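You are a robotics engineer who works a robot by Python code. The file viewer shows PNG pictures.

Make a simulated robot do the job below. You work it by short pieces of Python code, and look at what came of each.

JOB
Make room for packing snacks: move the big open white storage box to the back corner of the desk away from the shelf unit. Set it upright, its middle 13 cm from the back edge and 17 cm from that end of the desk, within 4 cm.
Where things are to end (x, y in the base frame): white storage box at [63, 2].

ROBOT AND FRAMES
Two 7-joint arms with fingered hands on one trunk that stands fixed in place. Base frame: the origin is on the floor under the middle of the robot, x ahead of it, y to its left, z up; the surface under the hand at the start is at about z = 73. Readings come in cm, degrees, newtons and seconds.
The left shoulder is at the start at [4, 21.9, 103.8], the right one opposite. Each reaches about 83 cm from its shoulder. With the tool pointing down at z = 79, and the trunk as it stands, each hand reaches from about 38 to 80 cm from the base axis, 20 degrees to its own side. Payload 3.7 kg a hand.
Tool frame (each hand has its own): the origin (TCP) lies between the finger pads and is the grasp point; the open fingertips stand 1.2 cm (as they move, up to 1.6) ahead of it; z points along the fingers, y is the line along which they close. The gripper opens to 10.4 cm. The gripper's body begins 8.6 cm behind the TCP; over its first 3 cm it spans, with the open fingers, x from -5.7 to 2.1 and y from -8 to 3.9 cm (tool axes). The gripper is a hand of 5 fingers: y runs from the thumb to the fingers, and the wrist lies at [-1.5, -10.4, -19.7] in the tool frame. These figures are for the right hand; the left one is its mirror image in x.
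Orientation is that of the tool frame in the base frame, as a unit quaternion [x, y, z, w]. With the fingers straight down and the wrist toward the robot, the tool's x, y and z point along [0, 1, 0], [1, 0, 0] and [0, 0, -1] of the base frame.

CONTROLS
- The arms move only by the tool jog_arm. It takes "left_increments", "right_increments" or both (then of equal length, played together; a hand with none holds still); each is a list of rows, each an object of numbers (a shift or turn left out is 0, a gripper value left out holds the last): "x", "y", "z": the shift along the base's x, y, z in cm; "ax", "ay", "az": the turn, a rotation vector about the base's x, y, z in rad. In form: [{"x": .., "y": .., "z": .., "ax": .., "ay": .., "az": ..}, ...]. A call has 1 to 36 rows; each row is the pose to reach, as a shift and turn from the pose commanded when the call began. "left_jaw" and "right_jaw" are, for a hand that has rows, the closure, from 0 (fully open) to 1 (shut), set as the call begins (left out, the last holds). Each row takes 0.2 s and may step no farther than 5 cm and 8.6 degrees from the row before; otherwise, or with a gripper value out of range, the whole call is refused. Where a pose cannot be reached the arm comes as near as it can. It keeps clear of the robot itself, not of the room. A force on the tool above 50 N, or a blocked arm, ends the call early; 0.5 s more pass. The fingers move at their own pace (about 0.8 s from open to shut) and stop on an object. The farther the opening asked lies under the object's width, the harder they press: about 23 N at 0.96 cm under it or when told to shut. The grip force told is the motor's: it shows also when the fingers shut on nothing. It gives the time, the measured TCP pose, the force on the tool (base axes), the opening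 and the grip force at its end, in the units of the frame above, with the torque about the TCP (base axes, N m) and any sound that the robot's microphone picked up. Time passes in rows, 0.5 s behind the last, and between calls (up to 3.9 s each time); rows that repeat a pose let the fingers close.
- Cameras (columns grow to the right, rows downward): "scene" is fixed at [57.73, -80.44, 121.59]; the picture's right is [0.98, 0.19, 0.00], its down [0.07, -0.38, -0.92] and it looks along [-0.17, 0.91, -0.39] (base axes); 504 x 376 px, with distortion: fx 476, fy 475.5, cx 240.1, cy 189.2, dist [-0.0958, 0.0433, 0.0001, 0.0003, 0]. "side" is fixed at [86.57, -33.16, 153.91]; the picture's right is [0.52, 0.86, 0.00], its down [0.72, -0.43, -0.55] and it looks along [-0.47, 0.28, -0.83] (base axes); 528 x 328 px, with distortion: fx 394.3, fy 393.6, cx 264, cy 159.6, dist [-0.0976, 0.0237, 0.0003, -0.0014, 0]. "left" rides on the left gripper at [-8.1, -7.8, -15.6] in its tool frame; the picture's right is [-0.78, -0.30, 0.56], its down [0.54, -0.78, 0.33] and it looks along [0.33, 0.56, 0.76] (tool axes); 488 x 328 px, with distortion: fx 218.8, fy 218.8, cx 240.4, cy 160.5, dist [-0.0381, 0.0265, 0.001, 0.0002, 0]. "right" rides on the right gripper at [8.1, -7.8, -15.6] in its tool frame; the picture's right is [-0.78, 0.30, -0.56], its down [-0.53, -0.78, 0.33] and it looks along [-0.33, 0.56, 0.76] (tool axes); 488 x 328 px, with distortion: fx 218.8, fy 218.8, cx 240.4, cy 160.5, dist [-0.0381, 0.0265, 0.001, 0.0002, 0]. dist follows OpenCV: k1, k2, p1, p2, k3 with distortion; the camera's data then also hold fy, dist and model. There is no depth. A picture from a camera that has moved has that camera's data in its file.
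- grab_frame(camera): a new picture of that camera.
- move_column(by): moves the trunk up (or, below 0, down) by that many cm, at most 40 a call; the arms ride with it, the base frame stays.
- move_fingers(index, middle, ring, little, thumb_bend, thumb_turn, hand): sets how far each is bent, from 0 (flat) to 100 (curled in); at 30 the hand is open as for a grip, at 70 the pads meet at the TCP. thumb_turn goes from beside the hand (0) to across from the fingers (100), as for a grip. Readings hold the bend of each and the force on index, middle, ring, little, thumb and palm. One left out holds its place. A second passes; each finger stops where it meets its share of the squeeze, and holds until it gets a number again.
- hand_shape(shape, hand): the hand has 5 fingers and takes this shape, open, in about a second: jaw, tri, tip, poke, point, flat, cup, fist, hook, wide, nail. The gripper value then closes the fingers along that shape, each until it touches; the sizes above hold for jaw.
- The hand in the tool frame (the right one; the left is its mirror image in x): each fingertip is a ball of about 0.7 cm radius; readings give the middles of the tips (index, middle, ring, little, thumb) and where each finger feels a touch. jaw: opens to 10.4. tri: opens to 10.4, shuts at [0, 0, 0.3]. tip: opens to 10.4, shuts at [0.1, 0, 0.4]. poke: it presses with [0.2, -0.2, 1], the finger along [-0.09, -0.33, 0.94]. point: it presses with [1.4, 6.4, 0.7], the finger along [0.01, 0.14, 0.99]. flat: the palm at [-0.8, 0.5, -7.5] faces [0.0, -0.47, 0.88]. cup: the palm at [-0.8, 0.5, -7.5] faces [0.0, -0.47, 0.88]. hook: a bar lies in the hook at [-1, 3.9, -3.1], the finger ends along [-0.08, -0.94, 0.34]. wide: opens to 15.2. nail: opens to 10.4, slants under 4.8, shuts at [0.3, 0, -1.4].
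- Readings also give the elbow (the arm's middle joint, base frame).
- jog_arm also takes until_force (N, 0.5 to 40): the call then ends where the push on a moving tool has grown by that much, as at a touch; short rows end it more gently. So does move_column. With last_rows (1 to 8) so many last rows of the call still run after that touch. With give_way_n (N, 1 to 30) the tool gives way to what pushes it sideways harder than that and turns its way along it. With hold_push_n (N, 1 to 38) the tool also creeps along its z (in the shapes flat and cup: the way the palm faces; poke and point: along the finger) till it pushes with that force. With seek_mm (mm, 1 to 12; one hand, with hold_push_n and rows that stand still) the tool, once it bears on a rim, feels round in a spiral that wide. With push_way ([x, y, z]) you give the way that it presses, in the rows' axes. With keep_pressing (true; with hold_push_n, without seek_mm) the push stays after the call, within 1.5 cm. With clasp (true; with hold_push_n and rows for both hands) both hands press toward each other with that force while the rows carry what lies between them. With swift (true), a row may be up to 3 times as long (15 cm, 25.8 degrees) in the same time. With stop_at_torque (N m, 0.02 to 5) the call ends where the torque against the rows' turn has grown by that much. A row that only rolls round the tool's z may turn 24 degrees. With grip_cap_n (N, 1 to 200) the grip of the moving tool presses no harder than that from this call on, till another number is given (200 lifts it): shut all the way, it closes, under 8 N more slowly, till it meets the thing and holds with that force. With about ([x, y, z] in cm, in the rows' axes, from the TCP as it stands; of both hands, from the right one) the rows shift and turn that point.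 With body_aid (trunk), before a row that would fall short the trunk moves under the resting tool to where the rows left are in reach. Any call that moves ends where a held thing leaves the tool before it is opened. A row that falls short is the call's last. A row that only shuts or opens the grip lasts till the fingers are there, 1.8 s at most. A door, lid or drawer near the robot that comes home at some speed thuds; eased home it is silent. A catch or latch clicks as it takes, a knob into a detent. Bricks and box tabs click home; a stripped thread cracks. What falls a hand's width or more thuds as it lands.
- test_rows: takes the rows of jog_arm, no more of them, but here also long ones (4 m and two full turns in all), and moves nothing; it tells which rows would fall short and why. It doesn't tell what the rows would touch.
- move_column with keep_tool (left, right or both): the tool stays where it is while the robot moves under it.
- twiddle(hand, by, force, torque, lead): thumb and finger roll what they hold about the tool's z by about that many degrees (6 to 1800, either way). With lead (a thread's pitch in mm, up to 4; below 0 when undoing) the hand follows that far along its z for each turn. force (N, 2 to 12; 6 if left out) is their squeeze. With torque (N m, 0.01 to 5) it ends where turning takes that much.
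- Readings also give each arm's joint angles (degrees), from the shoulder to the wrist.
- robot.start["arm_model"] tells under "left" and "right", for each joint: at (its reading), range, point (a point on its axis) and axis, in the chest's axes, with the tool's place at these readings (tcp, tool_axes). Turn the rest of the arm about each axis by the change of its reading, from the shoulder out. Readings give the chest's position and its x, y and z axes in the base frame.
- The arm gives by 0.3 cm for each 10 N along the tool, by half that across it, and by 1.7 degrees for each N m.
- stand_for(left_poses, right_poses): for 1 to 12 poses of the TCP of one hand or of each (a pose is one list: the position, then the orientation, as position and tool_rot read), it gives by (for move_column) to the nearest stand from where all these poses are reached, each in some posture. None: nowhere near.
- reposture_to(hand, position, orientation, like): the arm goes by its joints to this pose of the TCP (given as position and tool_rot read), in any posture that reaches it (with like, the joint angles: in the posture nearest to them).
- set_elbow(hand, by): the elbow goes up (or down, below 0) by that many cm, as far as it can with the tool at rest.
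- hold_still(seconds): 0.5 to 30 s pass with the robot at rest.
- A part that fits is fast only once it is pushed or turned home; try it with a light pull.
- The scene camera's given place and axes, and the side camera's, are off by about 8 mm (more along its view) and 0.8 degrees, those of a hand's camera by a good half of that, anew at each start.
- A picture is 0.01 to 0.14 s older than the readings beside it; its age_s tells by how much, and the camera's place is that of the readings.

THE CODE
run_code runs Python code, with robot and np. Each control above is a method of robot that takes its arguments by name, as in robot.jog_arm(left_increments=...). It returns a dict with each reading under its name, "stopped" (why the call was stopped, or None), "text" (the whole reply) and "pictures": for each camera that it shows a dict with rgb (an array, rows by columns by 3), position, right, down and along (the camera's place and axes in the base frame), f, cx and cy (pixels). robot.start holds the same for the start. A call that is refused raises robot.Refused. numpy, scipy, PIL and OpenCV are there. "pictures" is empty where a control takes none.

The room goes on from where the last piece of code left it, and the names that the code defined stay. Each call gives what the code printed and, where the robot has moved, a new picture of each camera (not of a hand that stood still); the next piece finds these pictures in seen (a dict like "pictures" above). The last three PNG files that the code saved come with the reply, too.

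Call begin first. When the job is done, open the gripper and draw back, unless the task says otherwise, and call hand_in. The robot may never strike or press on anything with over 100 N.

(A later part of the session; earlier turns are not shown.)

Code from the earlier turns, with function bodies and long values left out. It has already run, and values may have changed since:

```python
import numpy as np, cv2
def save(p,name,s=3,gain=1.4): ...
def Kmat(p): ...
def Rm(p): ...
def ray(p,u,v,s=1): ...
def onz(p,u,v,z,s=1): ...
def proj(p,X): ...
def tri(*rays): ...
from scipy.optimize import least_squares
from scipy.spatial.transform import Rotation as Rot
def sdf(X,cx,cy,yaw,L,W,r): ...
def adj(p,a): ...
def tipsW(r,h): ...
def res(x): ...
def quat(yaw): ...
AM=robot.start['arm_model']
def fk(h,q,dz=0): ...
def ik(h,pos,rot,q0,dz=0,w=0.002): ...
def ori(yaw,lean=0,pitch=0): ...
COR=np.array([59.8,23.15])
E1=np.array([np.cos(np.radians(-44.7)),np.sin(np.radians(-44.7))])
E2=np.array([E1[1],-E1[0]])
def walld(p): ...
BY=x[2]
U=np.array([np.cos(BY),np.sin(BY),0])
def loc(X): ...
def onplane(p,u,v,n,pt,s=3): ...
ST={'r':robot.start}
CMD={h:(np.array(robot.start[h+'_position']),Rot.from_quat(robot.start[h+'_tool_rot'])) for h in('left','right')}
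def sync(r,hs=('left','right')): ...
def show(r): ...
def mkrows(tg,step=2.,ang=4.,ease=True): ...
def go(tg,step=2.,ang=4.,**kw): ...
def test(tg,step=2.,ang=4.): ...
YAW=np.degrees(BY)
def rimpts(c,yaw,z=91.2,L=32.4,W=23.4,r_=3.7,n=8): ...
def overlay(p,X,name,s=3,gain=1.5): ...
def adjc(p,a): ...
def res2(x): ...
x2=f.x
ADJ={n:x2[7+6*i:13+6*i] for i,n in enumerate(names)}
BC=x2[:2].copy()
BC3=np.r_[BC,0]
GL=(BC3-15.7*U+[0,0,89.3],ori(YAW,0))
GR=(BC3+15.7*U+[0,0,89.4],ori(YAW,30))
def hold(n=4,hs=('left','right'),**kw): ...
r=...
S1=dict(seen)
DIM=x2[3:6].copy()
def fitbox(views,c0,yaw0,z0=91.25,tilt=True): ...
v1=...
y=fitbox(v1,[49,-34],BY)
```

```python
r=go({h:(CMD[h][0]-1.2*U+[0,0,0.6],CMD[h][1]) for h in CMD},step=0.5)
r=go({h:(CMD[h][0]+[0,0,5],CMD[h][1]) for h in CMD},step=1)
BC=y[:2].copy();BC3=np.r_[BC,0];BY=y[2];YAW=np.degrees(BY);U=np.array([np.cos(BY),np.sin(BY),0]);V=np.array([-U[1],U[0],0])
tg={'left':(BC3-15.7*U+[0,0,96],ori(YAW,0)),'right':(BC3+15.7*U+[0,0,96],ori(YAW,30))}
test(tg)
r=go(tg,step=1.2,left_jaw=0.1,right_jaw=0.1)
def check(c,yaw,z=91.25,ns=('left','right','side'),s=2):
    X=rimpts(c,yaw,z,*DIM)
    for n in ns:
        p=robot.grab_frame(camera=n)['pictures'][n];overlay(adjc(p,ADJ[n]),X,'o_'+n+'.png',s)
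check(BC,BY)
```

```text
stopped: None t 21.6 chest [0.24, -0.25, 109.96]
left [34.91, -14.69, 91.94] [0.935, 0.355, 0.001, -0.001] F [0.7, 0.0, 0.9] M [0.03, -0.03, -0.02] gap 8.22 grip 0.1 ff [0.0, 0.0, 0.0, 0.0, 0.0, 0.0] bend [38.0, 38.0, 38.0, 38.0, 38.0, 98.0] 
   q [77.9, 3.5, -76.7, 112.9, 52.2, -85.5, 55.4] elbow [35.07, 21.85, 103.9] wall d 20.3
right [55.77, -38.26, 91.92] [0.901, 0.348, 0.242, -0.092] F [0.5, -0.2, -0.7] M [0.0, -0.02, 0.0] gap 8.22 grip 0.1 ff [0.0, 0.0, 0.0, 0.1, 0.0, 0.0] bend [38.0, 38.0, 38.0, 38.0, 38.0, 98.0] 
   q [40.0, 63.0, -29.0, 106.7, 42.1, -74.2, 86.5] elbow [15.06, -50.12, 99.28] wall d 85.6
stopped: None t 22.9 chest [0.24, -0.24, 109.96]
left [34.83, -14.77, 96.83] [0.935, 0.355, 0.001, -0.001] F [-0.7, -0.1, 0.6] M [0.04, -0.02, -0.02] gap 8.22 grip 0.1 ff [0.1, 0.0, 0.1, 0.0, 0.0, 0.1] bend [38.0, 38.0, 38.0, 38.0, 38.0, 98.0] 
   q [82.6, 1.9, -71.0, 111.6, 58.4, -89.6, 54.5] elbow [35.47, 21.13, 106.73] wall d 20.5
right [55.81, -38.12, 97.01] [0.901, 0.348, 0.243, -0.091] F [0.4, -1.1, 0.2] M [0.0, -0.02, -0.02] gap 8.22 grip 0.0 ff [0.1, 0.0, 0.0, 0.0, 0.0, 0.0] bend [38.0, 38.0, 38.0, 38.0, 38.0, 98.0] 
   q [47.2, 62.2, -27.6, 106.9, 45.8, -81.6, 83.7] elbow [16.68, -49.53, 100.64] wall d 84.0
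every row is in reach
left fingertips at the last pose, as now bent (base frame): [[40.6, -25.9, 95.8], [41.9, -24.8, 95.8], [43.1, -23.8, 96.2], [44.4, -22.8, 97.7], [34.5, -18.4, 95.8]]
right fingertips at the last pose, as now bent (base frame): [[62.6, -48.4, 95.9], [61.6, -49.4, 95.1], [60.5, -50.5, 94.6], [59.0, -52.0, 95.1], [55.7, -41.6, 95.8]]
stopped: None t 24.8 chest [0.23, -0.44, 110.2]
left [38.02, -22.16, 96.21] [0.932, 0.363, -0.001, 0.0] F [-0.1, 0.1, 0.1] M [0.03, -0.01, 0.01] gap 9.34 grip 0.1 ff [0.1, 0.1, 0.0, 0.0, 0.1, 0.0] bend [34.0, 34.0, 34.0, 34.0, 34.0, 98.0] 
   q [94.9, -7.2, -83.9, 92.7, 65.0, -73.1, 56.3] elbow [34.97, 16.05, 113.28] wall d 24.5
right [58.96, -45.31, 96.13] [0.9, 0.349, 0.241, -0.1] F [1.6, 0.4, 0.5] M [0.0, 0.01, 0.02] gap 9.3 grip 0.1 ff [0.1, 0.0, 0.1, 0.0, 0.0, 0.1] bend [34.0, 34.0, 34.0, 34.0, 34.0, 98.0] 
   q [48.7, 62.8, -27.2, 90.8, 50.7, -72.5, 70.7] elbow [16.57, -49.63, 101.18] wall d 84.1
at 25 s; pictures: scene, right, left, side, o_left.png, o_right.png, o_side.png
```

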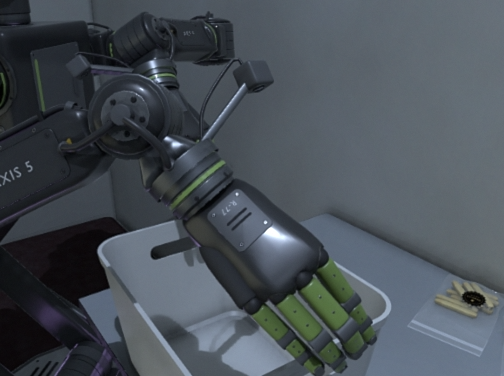

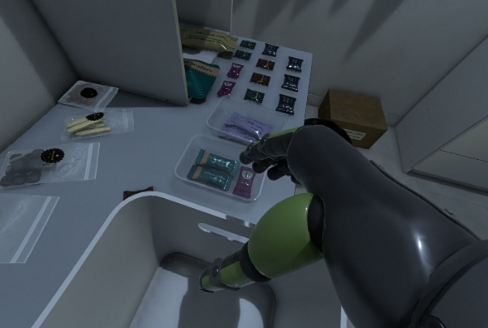

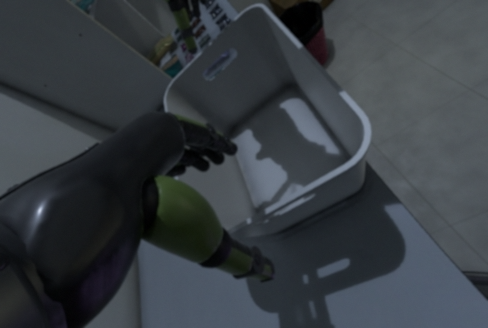

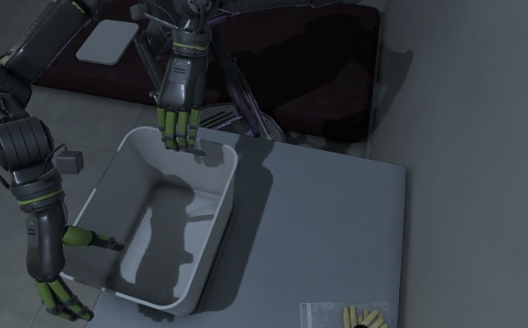

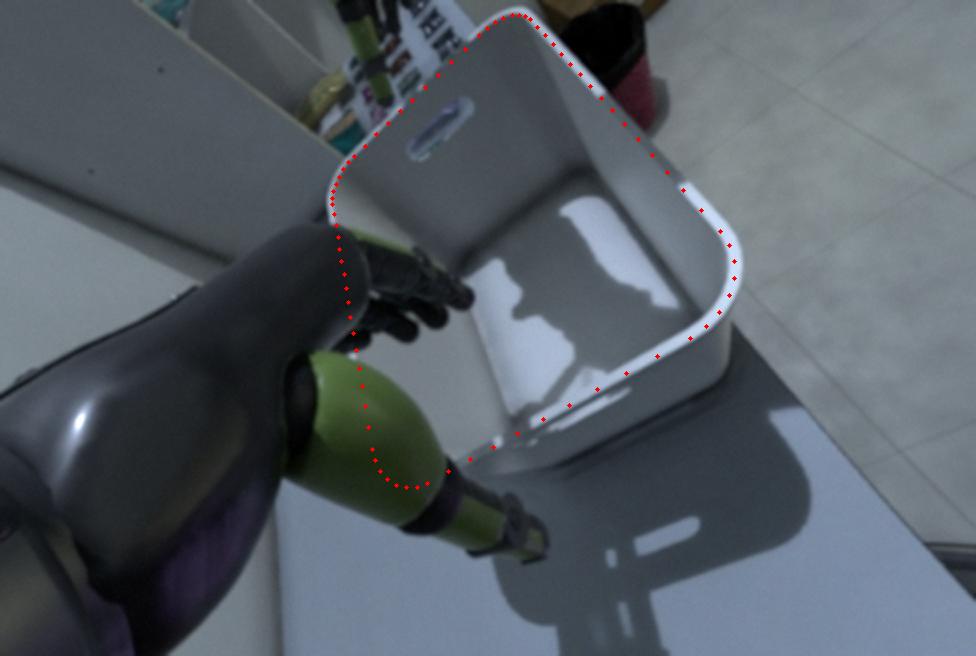

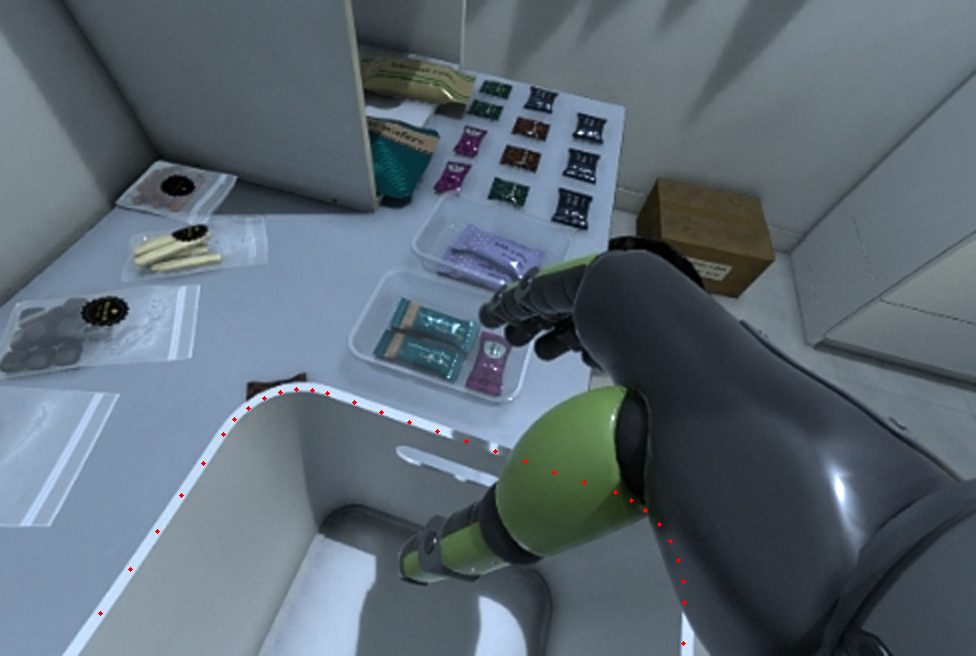

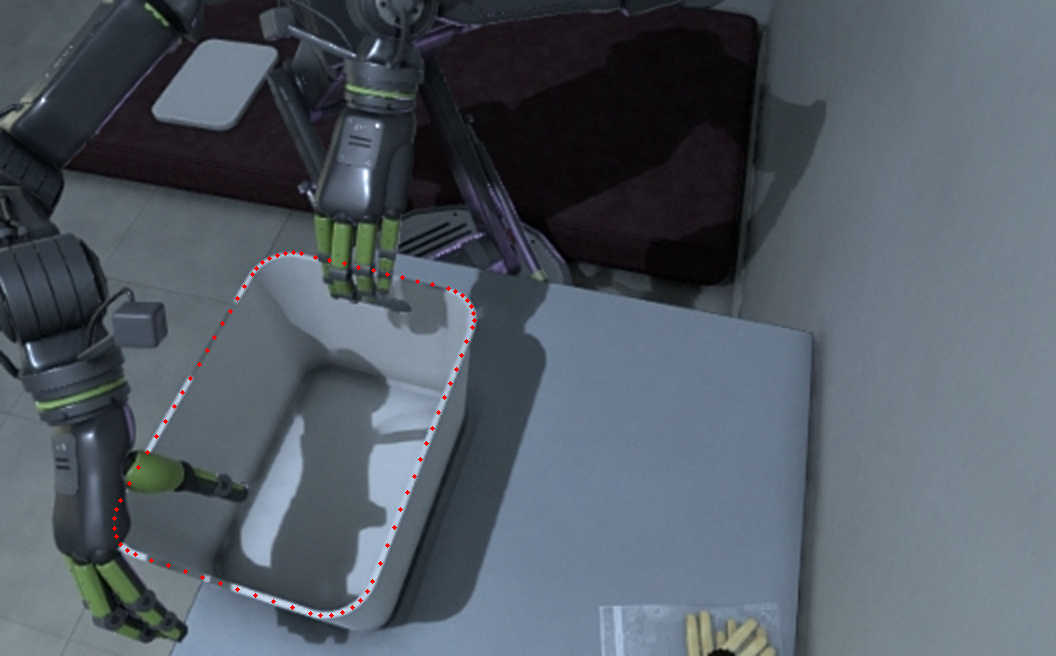

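```python
GL=(BC3-15.7*U+[0,0,89.3],ori(YAW,0));GR=(BC3+15.7*U+[0,0,89.4],ori(YAW,30))
test({'left':GL,'right':GR})
r=go({'left':(GL[0]+[0,0,3.7],GL[1]),'right':(GR[0]+[0,0,3.7],GR[1])},step=0.7,until_force=4)
check(BC,BY,ns=('side',))
```

```text
every row is in reach
left fingertips at the last pose, as now bent (base frame): [[41.0, -26.4, 89.1], [42.3, -25.2, 89.1], [43.5, -24.1, 89.5], [44.6, -23.0, 91.2], [34.2, -18.0, 89.1]]
right fingertips at the last pose, as now bent (base frame): [[63.0, -48.8, 89.3], [62.0, -49.8, 88.5], [60.8, -50.9, 88.0], [59.1, -52.3, 88.7], [55.2, -41.2, 89.2]]
stopped: None t 26.6 chest [0.21, -0.41, 110.15]
left [37.72, -21.96, 93.04] [0.932, 0.363, -0.001, 0.0] F [-0.3, -0.3, 0.6] M [0.0, -0.01, 0.01] gap 9.34 grip 0.0 ff [0.0, 0.0, 0.0, 0.0, 0.0, 0.0] bend [34.0, 34.0, 34.0, 34.0, 34.0, 98.0] 
   q [95.2, -6.8, -89.8, 94.0, 63.7, -68.1, 59.9] elbow [35.1, 16.3, 112.95] wall d 24.2
right [58.8, -45.27, 93.09] [0.901, 0.348, 0.241, -0.1] F [0.6, -0.2, 0.6] M [0.0, 0.01, 0.0] gap 9.3 grip 0.0 ff [0.0, 0.0, 0.1, 0.0, 0.0, 0.0] bend [34.0, 34.0, 34.0, 34.0, 34.0, 98.0] 
   q [44.3, 62.7, -27.3, 90.9, 49.1, -68.3, 72.2] elbow [16.06, -49.86, 100.51] wall d 84.7
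at 27 s; pictures: scene, right, left, side, o_side.png
```

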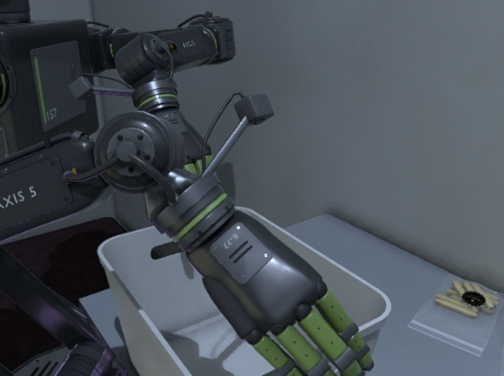

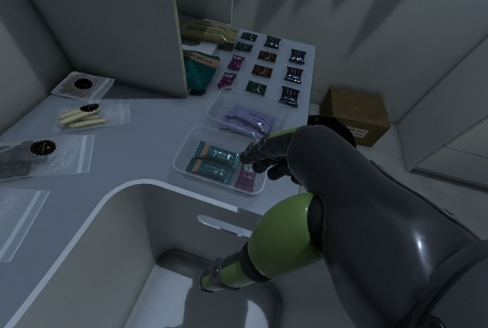

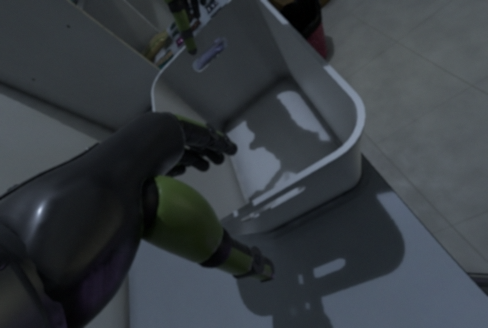

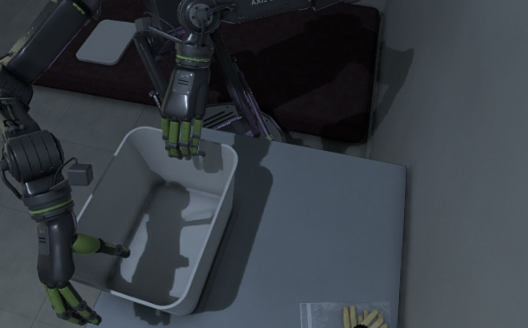

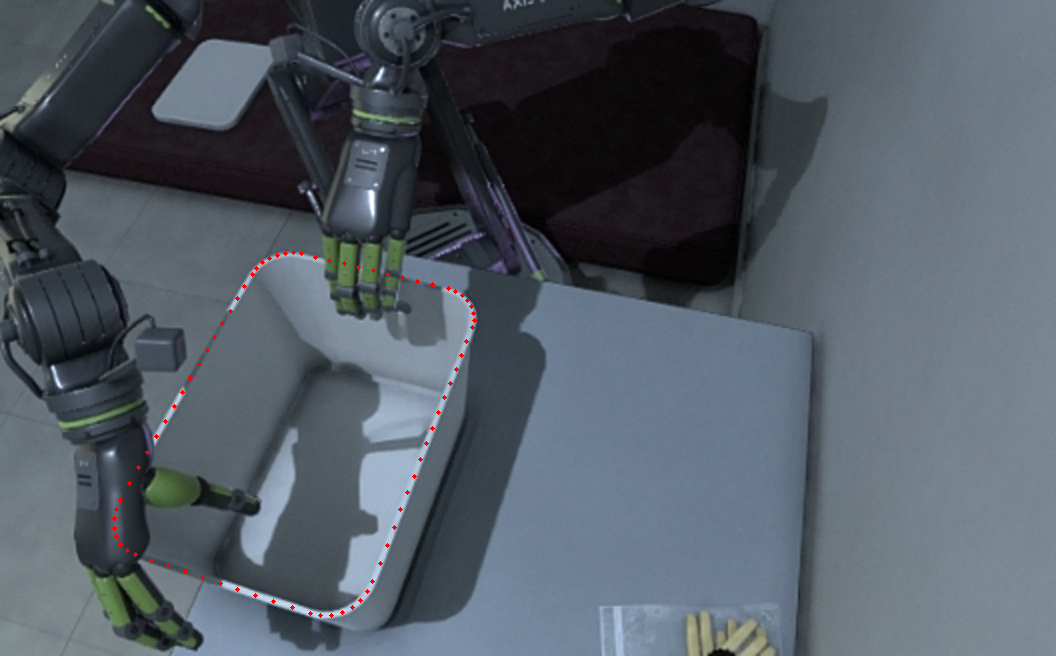

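```python
r=go({'left':GL,'right':GR},step=0.7,until_force=4)
if not r['stopped']:
    r=hold(4,left_jaw=0.68,right_jaw=0.68)
check(BC,BY,ns=('side',))
```

```text
stopped: None t 28.5 chest [0.2, -0.31, 110.38]
left [37.81, -22.1, 89.33] [0.932, 0.363, -0.001, -0.001] F [0.3, 0.5, 0.0] M [-0.02, -0.03, 0.02] gap 9.34 grip 0.0 ff [0.0, 0.1, 0.1, 0.1, 0.0, 0.1] bend [34.0, 34.0, 34.0, 34.0, 34.0, 98.0] 
   q [91.4, -7.0, -93.1, 93.9, 59.2, -66.0, 61.4] elbow [35.17, 15.94, 110.91] wall d 24.4
right [58.83, -45.39, 89.41] [0.901, 0.348, 0.24, -0.099] F [0.2, 0.4, -0.2] M [0.01, -0.03, -0.03] gap 9.3 grip 0.2 ff [0.0, 0.0, 0.1, 0.1, 0.1, 0.0] bend [34.0, 34.0, 34.0, 34.0, 34.0, 98.0] 
   q [39.5, 62.4, -27.4, 90.2, 47.4, -63.4, 73.3] elbow [15.05, -49.65, 99.62] wall d 85.2
stopped: None t 30.7 chest [0.19, -0.3, 110.39]
left [37.81, -22.09, 89.37] [0.932, 0.363, -0.001, 0.0] F [0.1, -0.2, -0.5] M [-0.03, 0.0, 0.02] gap 3.3 grip 0.0 ff [0.0, 0.0, 0.0, 0.1, 0.1, 0.1] bend [57.0, 57.0, 57.0, 57.0, 58.0, 100.0] 
   q [91.5, -7.0, -93.0, 93.9, 59.2, -66.1, 61.4] elbow [35.17, 15.94, 110.91] wall d 24.4
right [58.83, -45.4, 89.46] [0.901, 0.348, 0.241, -0.099] F [0.3, -0.1, -0.4] M [-0.03, 0.0, 0.0] gap 3.32 grip 0.1 ff [0.1, 0.1, 0.0, 0.0, 0.1, 0.0] bend [58.0, 57.0, 57.0, 57.0, 57.0, 100.0] 
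   q [39.5, 62.5, -27.4, 90.2, 47.4, -63.4, 73.3] elbow [15.05, -49.65, 99.62] wall d 85.2
at 31 s; pictures: scene, right, left, side, o_side.png
```

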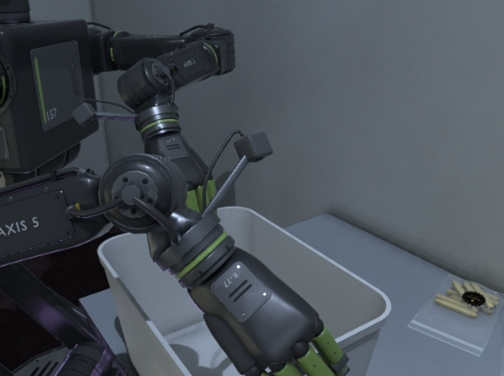

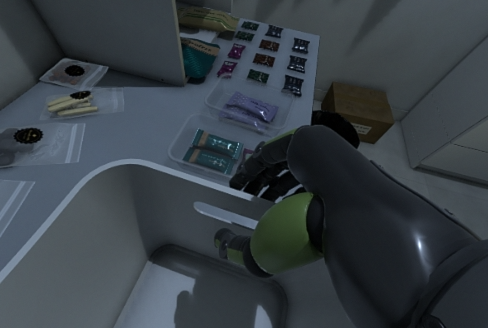

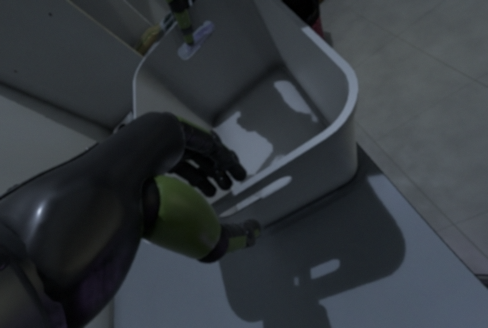

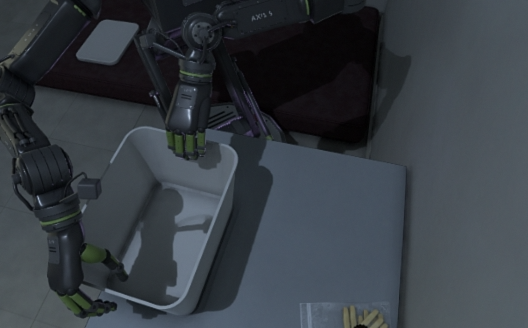

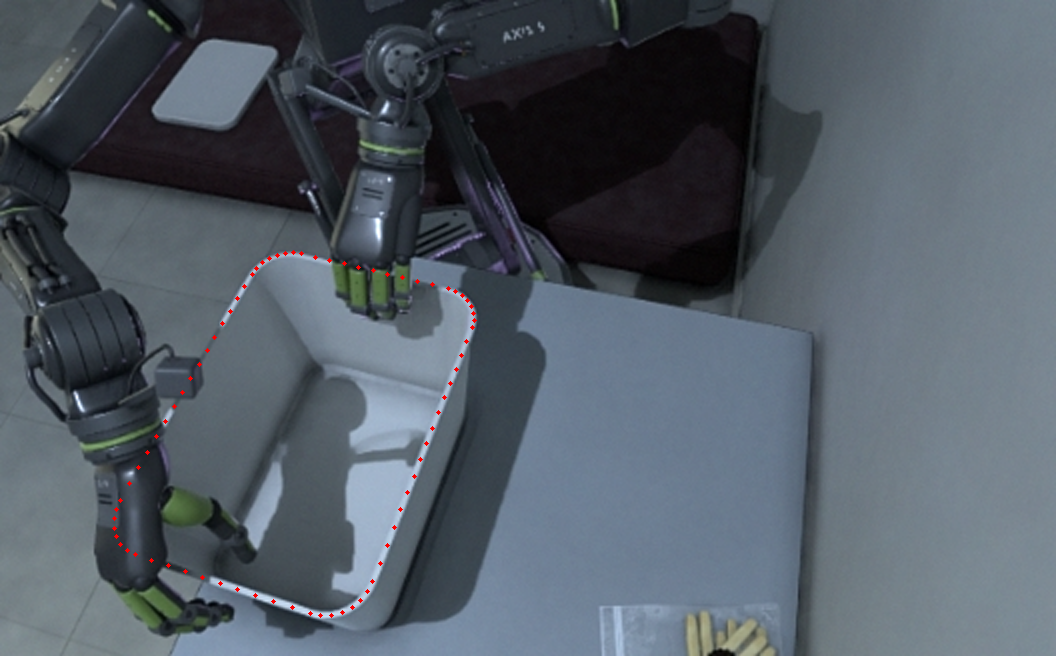

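```python
r=hold(3,left_jaw=0.85,right_jaw=0.85,grip_cap_n=16)
r=hold(5,left_jaw=1,right_jaw=1,grip_cap_n=16)
for k in r:
    if 'touch' in k or 'fingertips' in k: print(k,r[k])
check(BC,BY,ns=('left','right'))
```

```text
stopped: None t 32.5 chest [0.19, -0.3, 110.39]
left [37.81, -22.09, 89.37] [0.932, 0.363, -0.001, 0.0] F [-0.1, 0.6, -1.3] M [-0.01, 0.01, 0.01] gap 1.59 grip 0.0 ff [0.0, 0.1, 0.0, 0.0, 0.1, 0.0] bend [63.0, 64.0, 64.0, 64.0, 64.0, 100.0] 
   q [91.5, -7.0, -93.0, 93.9, 59.2, -66.1, 61.4] elbow [35.17, 15.94, 110.91] wall d 24.4
right [58.83, -45.4, 89.46] [0.901, 0.348, 0.241, -0.099] F [0.1, 0.1, -0.2] M [0.0, 0.0, -0.01] gap 1.47 grip 0.1 ff [0.0, 0.0, 0.0, 0.0, 0.0, 0.0] bend [64.0, 64.0, 64.0, 64.0, 64.0, 100.0] 
   q [39.5, 62.5, -27.4, 90.2, 47.4, -63.4, 73.3] elbow [15.05, -49.65, 99.62] wall d 85.2
stopped: None t 34.4 chest [0.21, -0.32, 110.38]
left [37.81, -22.1, 89.35] [0.932, 0.362, 0.0, 0.0] F [-0.5, -0.4, 0.1] M [0.0, 0.0, -0.16] gap 0.23 grip 16.2 ff [5.5, 4.5, 3.5, 0.2, 13.2, 0.1] bend [71.0, 70.0, 70.0, 71.0, 70.0, 100.0] 
   q [91.4, -7.0, -93.1, 94.0, 59.2, -65.9, 61.2] elbow [35.17, 15.94, 110.91] wall d 24.4
right [58.86, -45.36, 89.39] [0.9, 0.35, 0.24, -0.1] F [-0.1, 0.9, 0.1] M [0.03, -0.04, 0.14] gap 0.0 grip 16.4 ff [7.6, 3.8, 1.7, 2.5, 15.5, 0.1] bend [70.0, 71.0, 71.0, 71.0, 70.0, 100.0] 
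   q [39.5, 62.4, -27.4, 90.1, 47.7, -63.2, 72.8] elbow [15.05, -49.65, 99.62] wall d 85.2
left_fingertips [[-0.5, 0.59, 0.36], [1.15, 0.6, 0.5], [2.72, 0.54, 0.06], [4.17, 0.51, -1.22], [0.01, -0.67, 0.18]]
left_touch [[-0.48, 0.19, 0.33], [1.17, 0.2, 0.48], [2.81, 0.09, 0.09], None, [-0.01, -0.19, 0.19]]
right_fingertips [[0.53, 0.5, 0.4], [-1.07, 0.44, 0.37], [-2.76, 0.2, 0.0], [-4.35, 0.3, -1.16], [-0.03, -0.77, 0.35]]
right_touch [[0.67, -0.01, 0.24], [-0.99, -0.13, 0.28], [-2.64, -0.11, -0.24], [-4.34, -0.17, -1.12], [-0.05, -0.31, 0.33]]
at 34 s; pictures: scene, right, left, side, o_left.png, o_right.png
```

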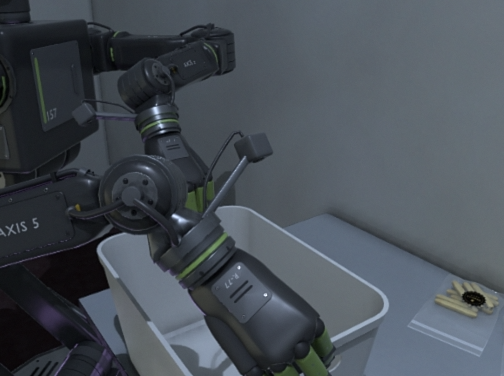

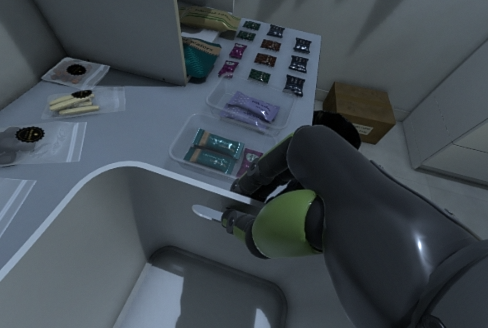

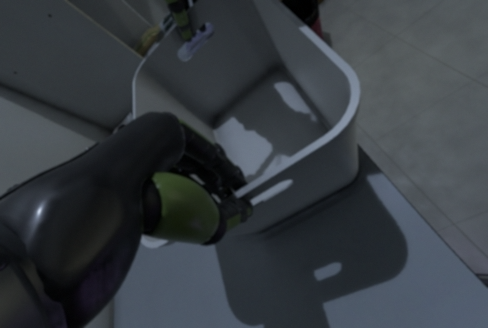

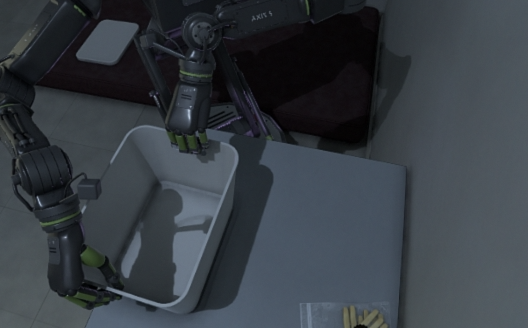

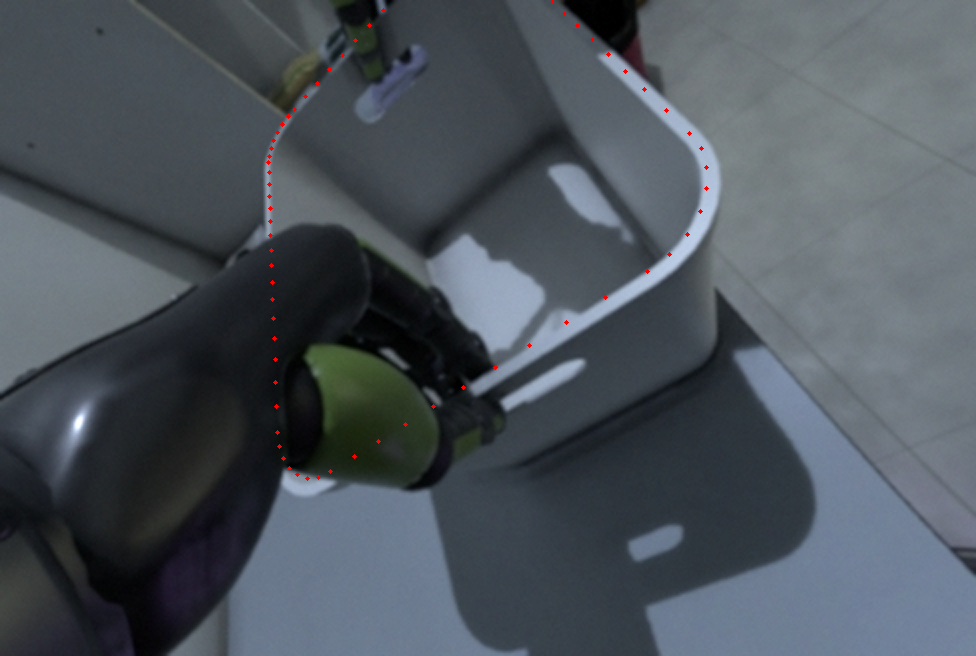

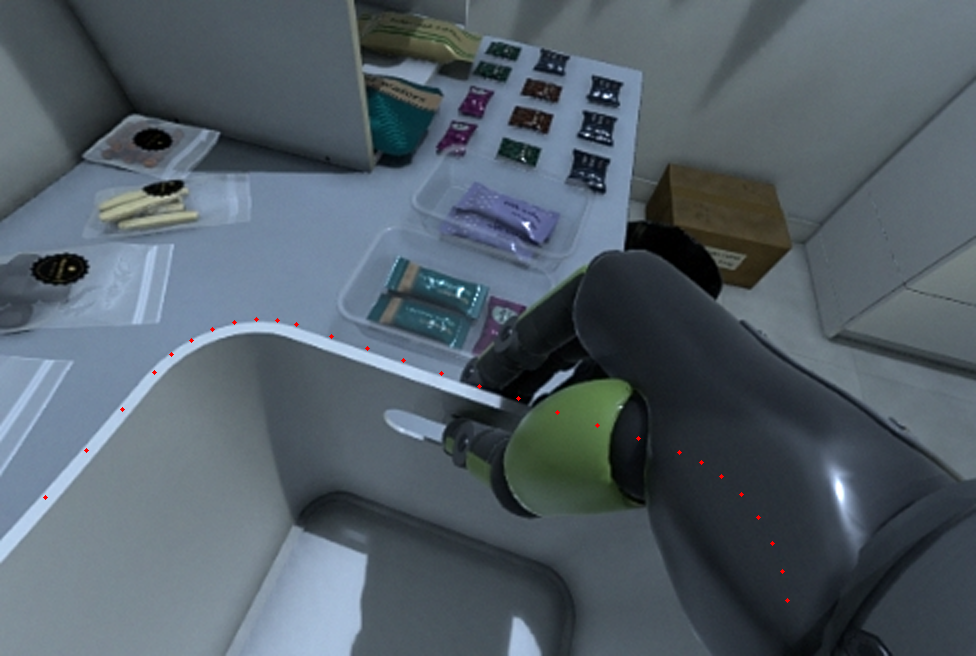

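```python
def hands(c,yaw,dz):
    u=np.array([np.cos(np.radians(yaw)),np.sin(np.radians(yaw)),0]);c=np.r_[c,0]
    return {'left':(c-15.7*u+[0,0,89.3+dz],ori(yaw,0)),'right':(c+15.7*u+[0,0,89.4+dz],ori(yaw,30))}
r=go(hands(BC,YAW,4),step=0.5)
r=robot.hold_still(seconds=0.6);show(r)
test(hands([62.9,2.0],-44.7,4))
check(BC,BY,95.25,ns=('side','scene'))
```

```text
stopped: None t 36.5 chest [0.25, -0.32, 110.57]
left [37.9, -21.97, 93.4] [0.932, 0.362, -0.001, 0.0] F [1.2, -0.9, -1.9] M [-0.02, -0.02, -0.12] gap 0.26 grip 16.1 ff [4.9, 4.9, 3.4, 0.2, 12.8, 0.0] bend [71.0, 70.0, 70.0, 71.0, 70.0, 100.0] 
   q [94.9, -6.8, -89.3, 93.9, 63.6, -68.5, 59.3] elbow [34.88, 16.03, 113.12] wall d 24.6
right [58.85, -45.36, 93.44] [0.9, 0.351, 0.24, -0.099] F [-1.1, 0.4, -1.6] M [-0.04, -0.01, 0.14] gap 0.0 grip 16.3 ff [7.5, 4.0, 1.4, 2.6, 15.7, 0.1] bend [70.0, 71.0, 71.0, 71.0, 70.0, 100.0] 
   q [44.2, 62.6, -26.7, 90.7, 49.5, -68.6, 71.2] elbow [16.05, -49.89, 101.05] wall d 84.7
stopped: None t 37.1 chest [0.25, -0.33, 110.56]
left [37.89, -21.98, 93.42] [0.932, 0.362, -0.001, 0.0] F [0.6, 0.0, -0.9] M [-0.01, -0.03, -0.12] gap 0.26 grip 16.0 ff [4.8, 4.8, 3.3, 0.2, 12.8, 0.0] bend [71.0, 70.0, 70.0, 71.0, 70.0, 100.0] 
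   q [94.9, -6.8, -89.3, 93.9, 63.6, -68.5, 59.3] elbow [34.88, 16.03, 113.12] wall d 24.6
right [58.86, -45.36, 93.44] [0.9, 0.351, 0.24, -0.099] F [-0.5, 0.4, -2.5] M [-0.04, -0.02, 0.13] gap 0.0 grip 16.2 ff [8.2, 3.5, 1.7, 2.9, 16.4, 0.0] bend [70.0, 71.0, 71.0, 71.0, 70.0, 100.0] 
   q [44.3, 62.6, -26.7, 90.7, 49.5, -68.6, 71.2] elbow [16.05, -49.89, 101.05] wall d 84.7
every row is in reach
left fingertips at the last pose, as now bent (base frame): [[51.8, 12.4, 93.2], [53.0, 13.6, 93.2], [54.2, 14.8, 93.3], [55.1, 15.9, 94.6], [51.3, 13.7, 93.3]]
right fingertips at the last pose, as now bent (base frame): [[74.8, -8.7, 93.4], [73.7, -9.8, 92.5], [72.4, -10.8, 92.1], [71.1, -12.3, 92.3], [73.5, -8.3, 93.2]]
at 37 s; pictures: scene, right, left, side, o_side.png, o_scene.png
```

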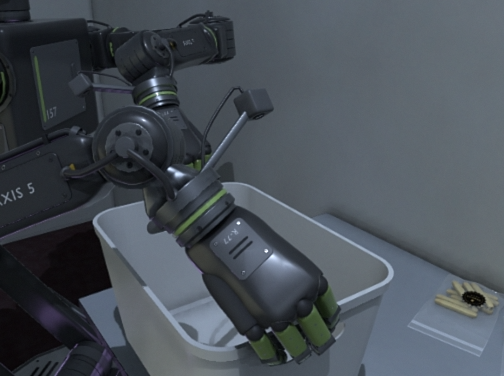

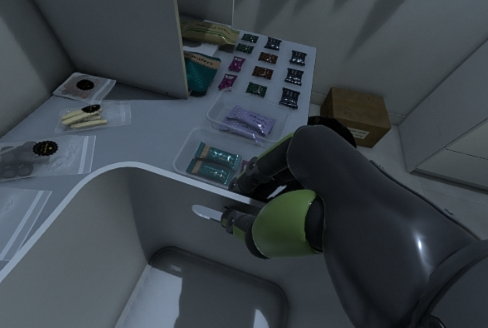

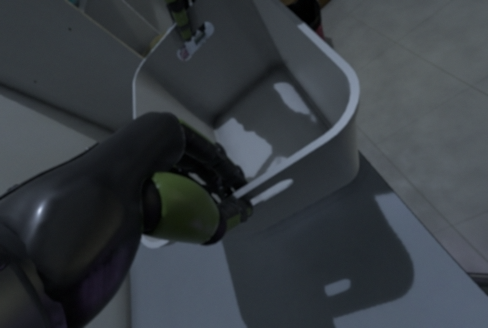

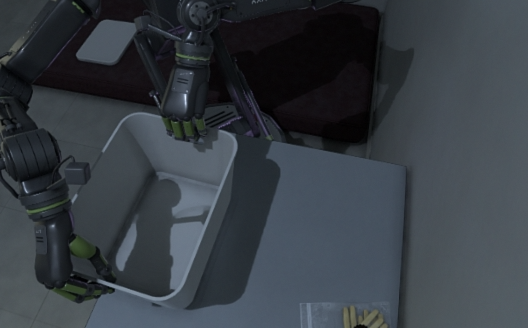

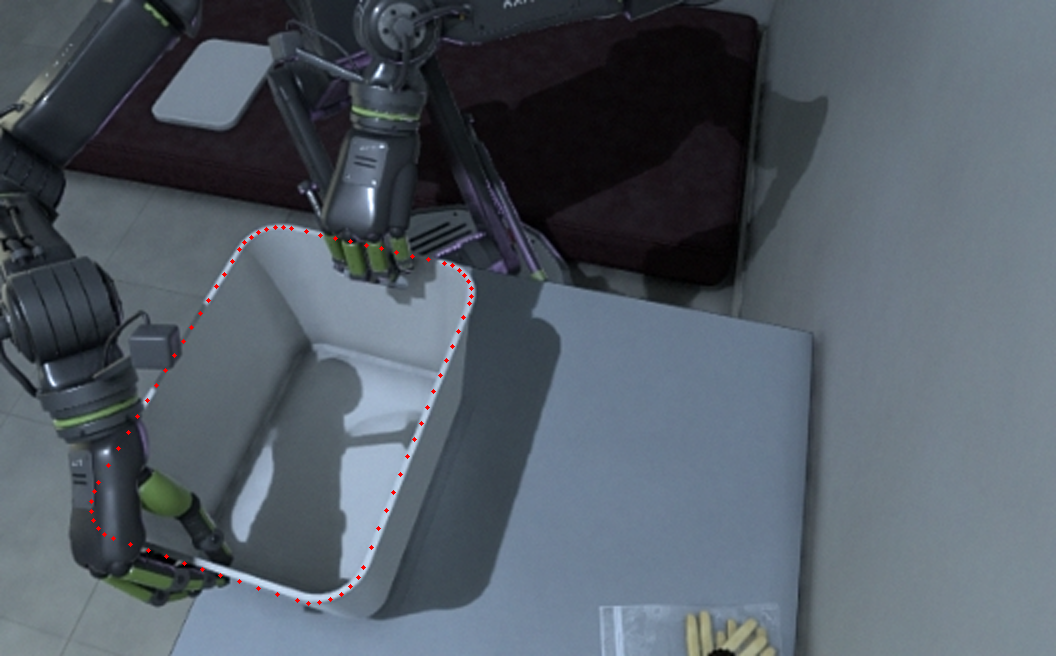

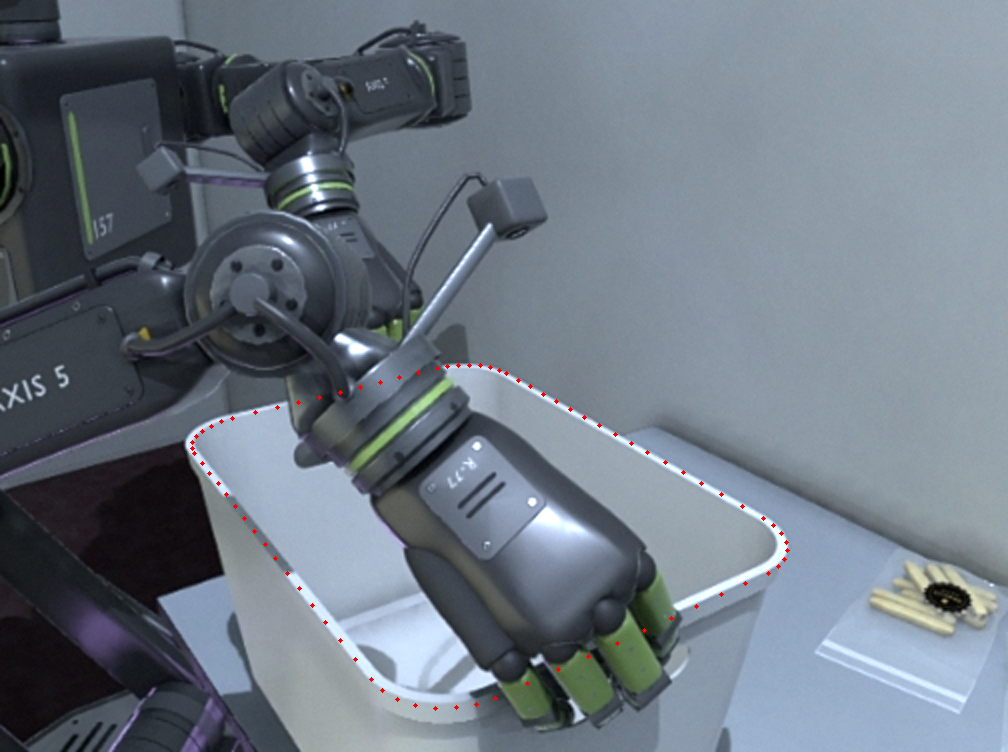

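```python
T=np.array([63.,2.])
r=go(hands(T+20*E2+1*E1,-46,4),step=0.9)
if not r['stopped'] and walld(r['left_elbow'])>13:
    r=go(hands(T+7*E2,-44.7,4),step=0.8)
check(T+7*E2+[-0.2,0.2],np.radians(-44.7),95.25,ns=('side','scene'))
```

```text
stopped: None t 42.3 chest [0.23, -0.11, 110.53]
left [38.77, -1.4, 93.56] [0.928, 0.374, -0.002, 0.003] F [1.1, -2.2, -2.9] M [-0.02, 0.01, -0.18] gap 0.24 grip 16.2 ff [4.3, 5.5, 4.1, 0.4, 12.6, 0.1] bend [71.0, 71.0, 70.0, 71.0, 69.0, 100.0] 
   q [94.0, 31.2, -88.6, 124.4, 66.0, -66.3, 53.2] elbow [32.05, 36.53, 112.6] wall d 12.0
right [60.28, -24.2, 93.46] [0.895, 0.361, 0.239, -0.105] F [-0.1, 1.2, -2.0] M [-0.03, -0.04, 0.14] gap 0.0 grip 15.8 ff [7.1, 3.2, 2.5, 2.3, 16.0, 0.0] bend [71.0, 71.0, 71.0, 71.0, 70.0, 100.0] 
   q [52.7, 40.0, -38.2, 103.2, 29.3, -88.9, 91.1] elbow [24.79, -41.38, 96.58] wall d 72.5
at 42 s; pictures: scene, right, left, side, o_side.png, o_scene.png
```

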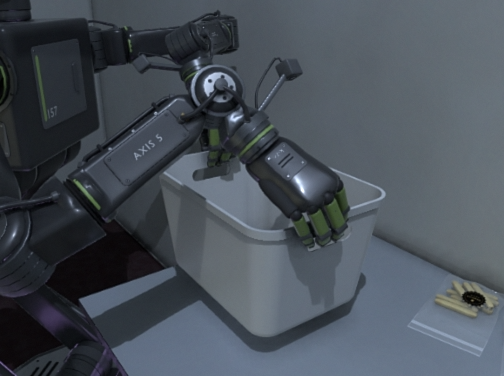

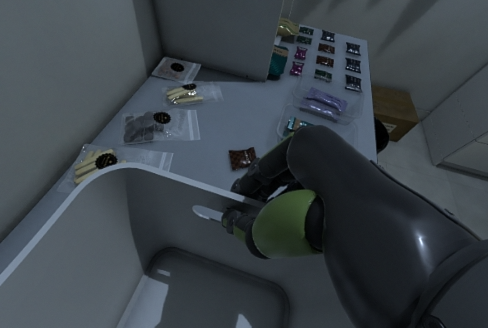

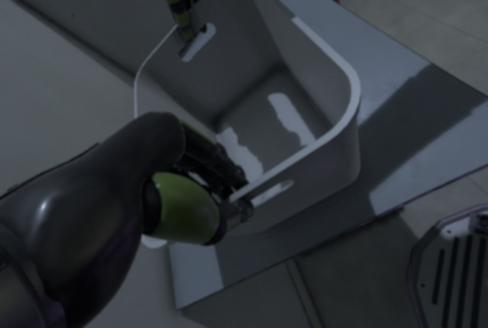

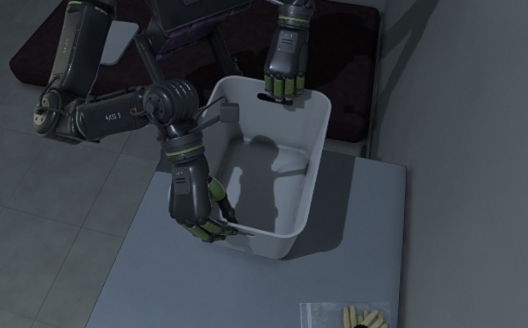

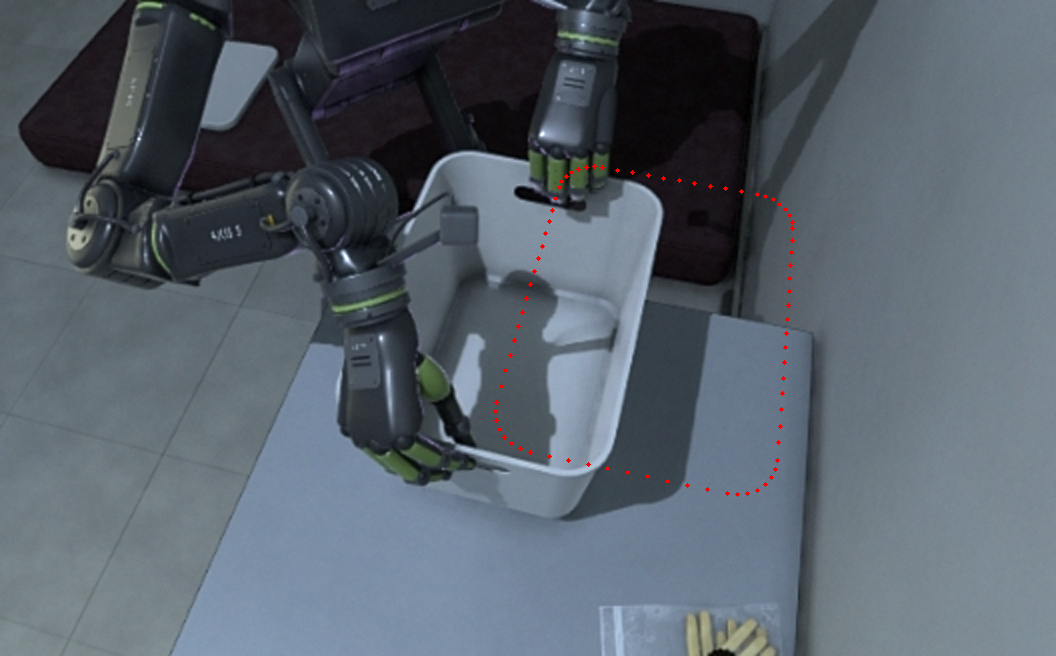

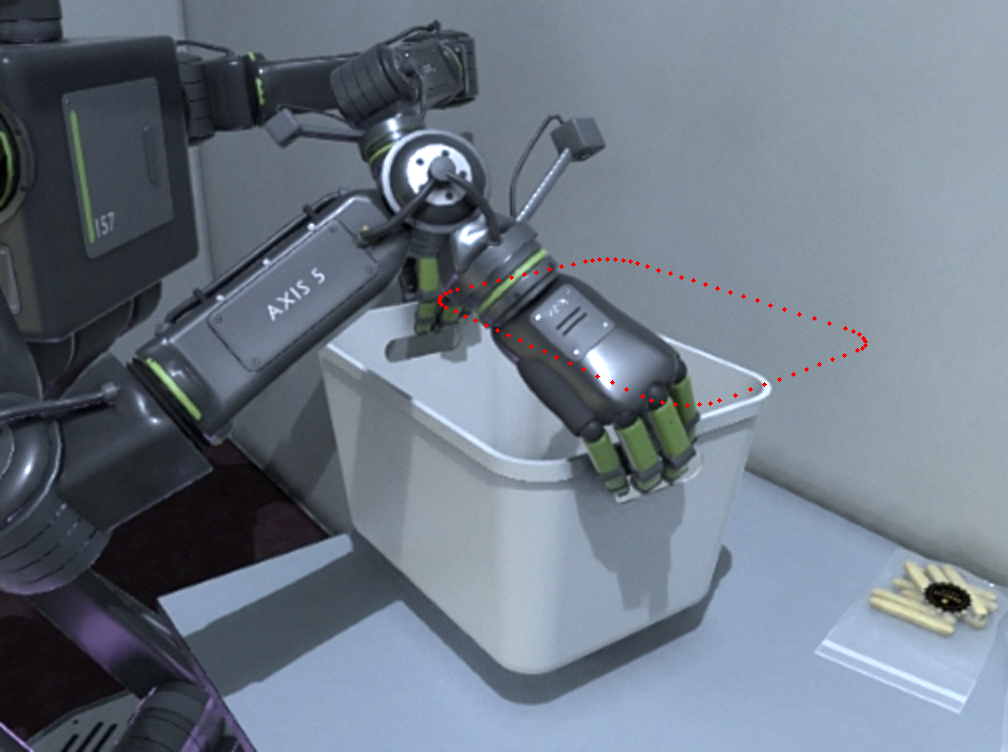

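```python
def ik_el(h,pos,rot,q0,ez,dz):
    rg=np.array(AM[h]['range'])
    def r_(q):
        p,R,pp=fk(h,q,dz);return np.r_[p-pos,(R*rot.inv()).as_rotvec()*30,.3*(pp[3][2]-ez)]
    s=least_squares(r_,q0,bounds=(rg[:,0],rg[:,1]));return s.x,np.linalg.norm(s.fun)
q0=np.array(ST['r']['left_joint angles'])
for d in (20,10,0):
    p,R=hands(T+d*E2,-44.7,4)['left'];q=q0
    for ez in (112,105,100,95,90,86):
        q,e=ik_el('left',p,R,q,ez,6.8);pp=fk('left',q,6.8)[2]
        print(d,ez,q.round(0),round(e,2),pp[3].round(0),walld(pp[3:]).round(1))
```

```text
20 112 [ 93.  31. -88. 126.  64. -69.  56.] 0.0 [ 32.  37. 112.] [12.  17.9 33.3 33.3]
20 105 [ 78.  29. -72. 126.  60. -82.  49.] 0.0 [ 32.  35. 105.] [12.7 18.5 33.3 33.3]
20 100 [ 67.  25. -61. 126.  56. -91.  43.] 0.0 [ 32.  34. 100.] [14.5 19.7 33.3 33.3]
20 95 [  57.   18.  -51.  126.   50. -101.   36.] 0.0 [30. 30. 95.] [17.6 21.9 33.3 33.3]
20 90 [  46.    8.  -40.  126.   40. -112.   24.] 0.0 [28. 25. 90.] [23.1 25.7 33.3 33.3]
20 86 [  42.    3.  -35.  126.   34. -115.   18.] 0.71 [26. 23. 88.] [26.  27.7 33.2 33.2]
10 112 [ 93.  43. -89. 117.  74. -60.  35.] 0.0 [ 29.  42. 112.] [10.6 13.5 23.3 23.3]
10 105 [ 76.  40. -68. 117.  68. -74.  29.] 0.0 [ 29.  41. 105.] [11.2 13.9 23.3 23.3]
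10 100 [ 64.  35. -54. 117.  63. -84.  25.] 0.0 [ 29.  39. 100.] [12.8 15.  23.3 23.3]
10 95 [ 54.  27. -40. 117.  56. -95.  18.] 0.0 [28. 35. 95.] [15.7 17.1 23.3 23.3]
10 90 [  45.   14.  -26.  117.   45. -108.    7.] 0.0 [27. 29. 90.] [21.1 20.9 23.3 23.3]
10 86 [  40.    3.  -18.  117.   34. -115.   -3.] 0.56 [26. 23. 88.] [25.8 24.2 23.3 23.3]
0 112 [ 94.  47. -90. 102.  86. -55.  12.] 0.0 [ 27.  44. 112.] [10.4 10.  13.3 13.3]
0 105 [ 74.  44. -64. 102.  76. -70.   9.] 0.0 [ 27.  43. 105.] [10.9 10.4 13.3 13.3]
0 100 [ 63.  38. -47. 102.  69. -81.   5.] 0.0 [ 27.  41. 100.] [12.4 11.4 13.3 13.3]
0 95 [ 53.  28. -30. 102.  59. -93.  -1.] 0.0 [28. 36. 95.] [15.3 13.5 13.3 13.3]
0 90 [  46.    7.   -8.  102.   37. -111.  -17.] 0.0 [28. 26. 90.] [22.7 18.8 13.3 13.3]
0 86 [  44.    0.   -1.  102.   28. -115.  -24.] 1.05 [28. 22. 89.] [25.5 20.9 13.4 13.4]
at 42 s; pictures: none, as the robot has not moved
```

```python
r=robot.set_elbow(hand='left',by=-17);show(r)
if walld(r['left_elbow'])>14 and not r['stopped']:
    test(hands(T,-44.7,4))
    r=go(hands(T+11*E2+0.3*E1,-45,4),step=0.8)
```

```text
stopped: None t 43.7 chest [0.29, -0.09, 110.58]
left [38.74, -1.41, 93.51] [0.927, 0.375, -0.001, 0.002] F [1.0, -1.1, -1.4] M [-0.04, 0.02, -0.18] gap 0.24 grip 16.1 ff [4.4, 5.3, 3.9, 0.5, 12.5, 0.0] bend [71.0, 71.0, 70.0, 71.0, 69.0, 100.0] 
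   q [58.9, 19.2, -51.5, 124.5, 51.8, -98.0, 34.7] elbow [30.83, 30.93, 96.01] wall d 16.8
right [60.26, -24.23, 93.49] [0.895, 0.361, 0.239, -0.105] F [-2.0, 2.3, -1.0] M [0.01, 0.0, 0.16] gap 0.0 grip 16.4 ff [7.0, 3.5, 2.1, 2.7, 16.2, 0.1] bend [70.0, 71.0, 71.0, 71.0, 70.0, 100.0] 
   q [53.5, 40.7, -39.3, 103.3, 30.0, -88.6, 91.9] elbow [25.0, -41.45, 97.04] wall d 72.4
every row is in reach
left fingertips at the last pose, as now bent (base frame): [[51.8, 12.3, 93.2], [53.1, 13.6, 93.2], [54.3, 14.8, 93.4], [55.2, 15.9, 94.6], [51.3, 13.6, 93.3]]
right fingertips at the last pose, as now bent (base frame): [[74.8, -8.8, 93.4], [73.8, -9.8, 92.5], [72.5, -10.9, 92.0], [71.2, -12.3, 92.3], [73.6, -8.3, 93.2]]
stopped: None t 46.6 chest [0.37, -0.08, 110.59]
left [44.49, 5.24, 93.4] [0.924, 0.382, -0.002, 0.001] F [2.1, -2.0, -2.4] M [-0.03, 0.02, -0.12] gap 0.22 grip 15.5 ff [4.6, 5.5, 3.3, 0.0, 11.4, 0.0] bend [71.0, 71.0, 70.0, 71.0, 69.0, 100.0] 
   q [57.7, 29.2, -44.9, 117.9, 58.4, -91.7, 22.0] elbow [28.74, 36.33, 96.46] wall d 14.5
right [66.48, -17.1, 93.38] [0.892, 0.37, 0.237, -0.107] F [-1.8, 1.1, -1.8] M [0.04, 0.01, 0.13] gap 0.0 grip 15.8 ff [7.2, 3.4, 2.2, 2.3, 16.1, 0.0] bend [70.0, 71.0, 71.0, 71.0, 70.0, 100.0] 
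   q [61.3, 25.8, -44.5, 86.3, 23.9, -86.0, 90.2] elbow [30.62, -34.72, 97.9] wall d 63.7
at 47 s; pictures: scene, right, left, side
```

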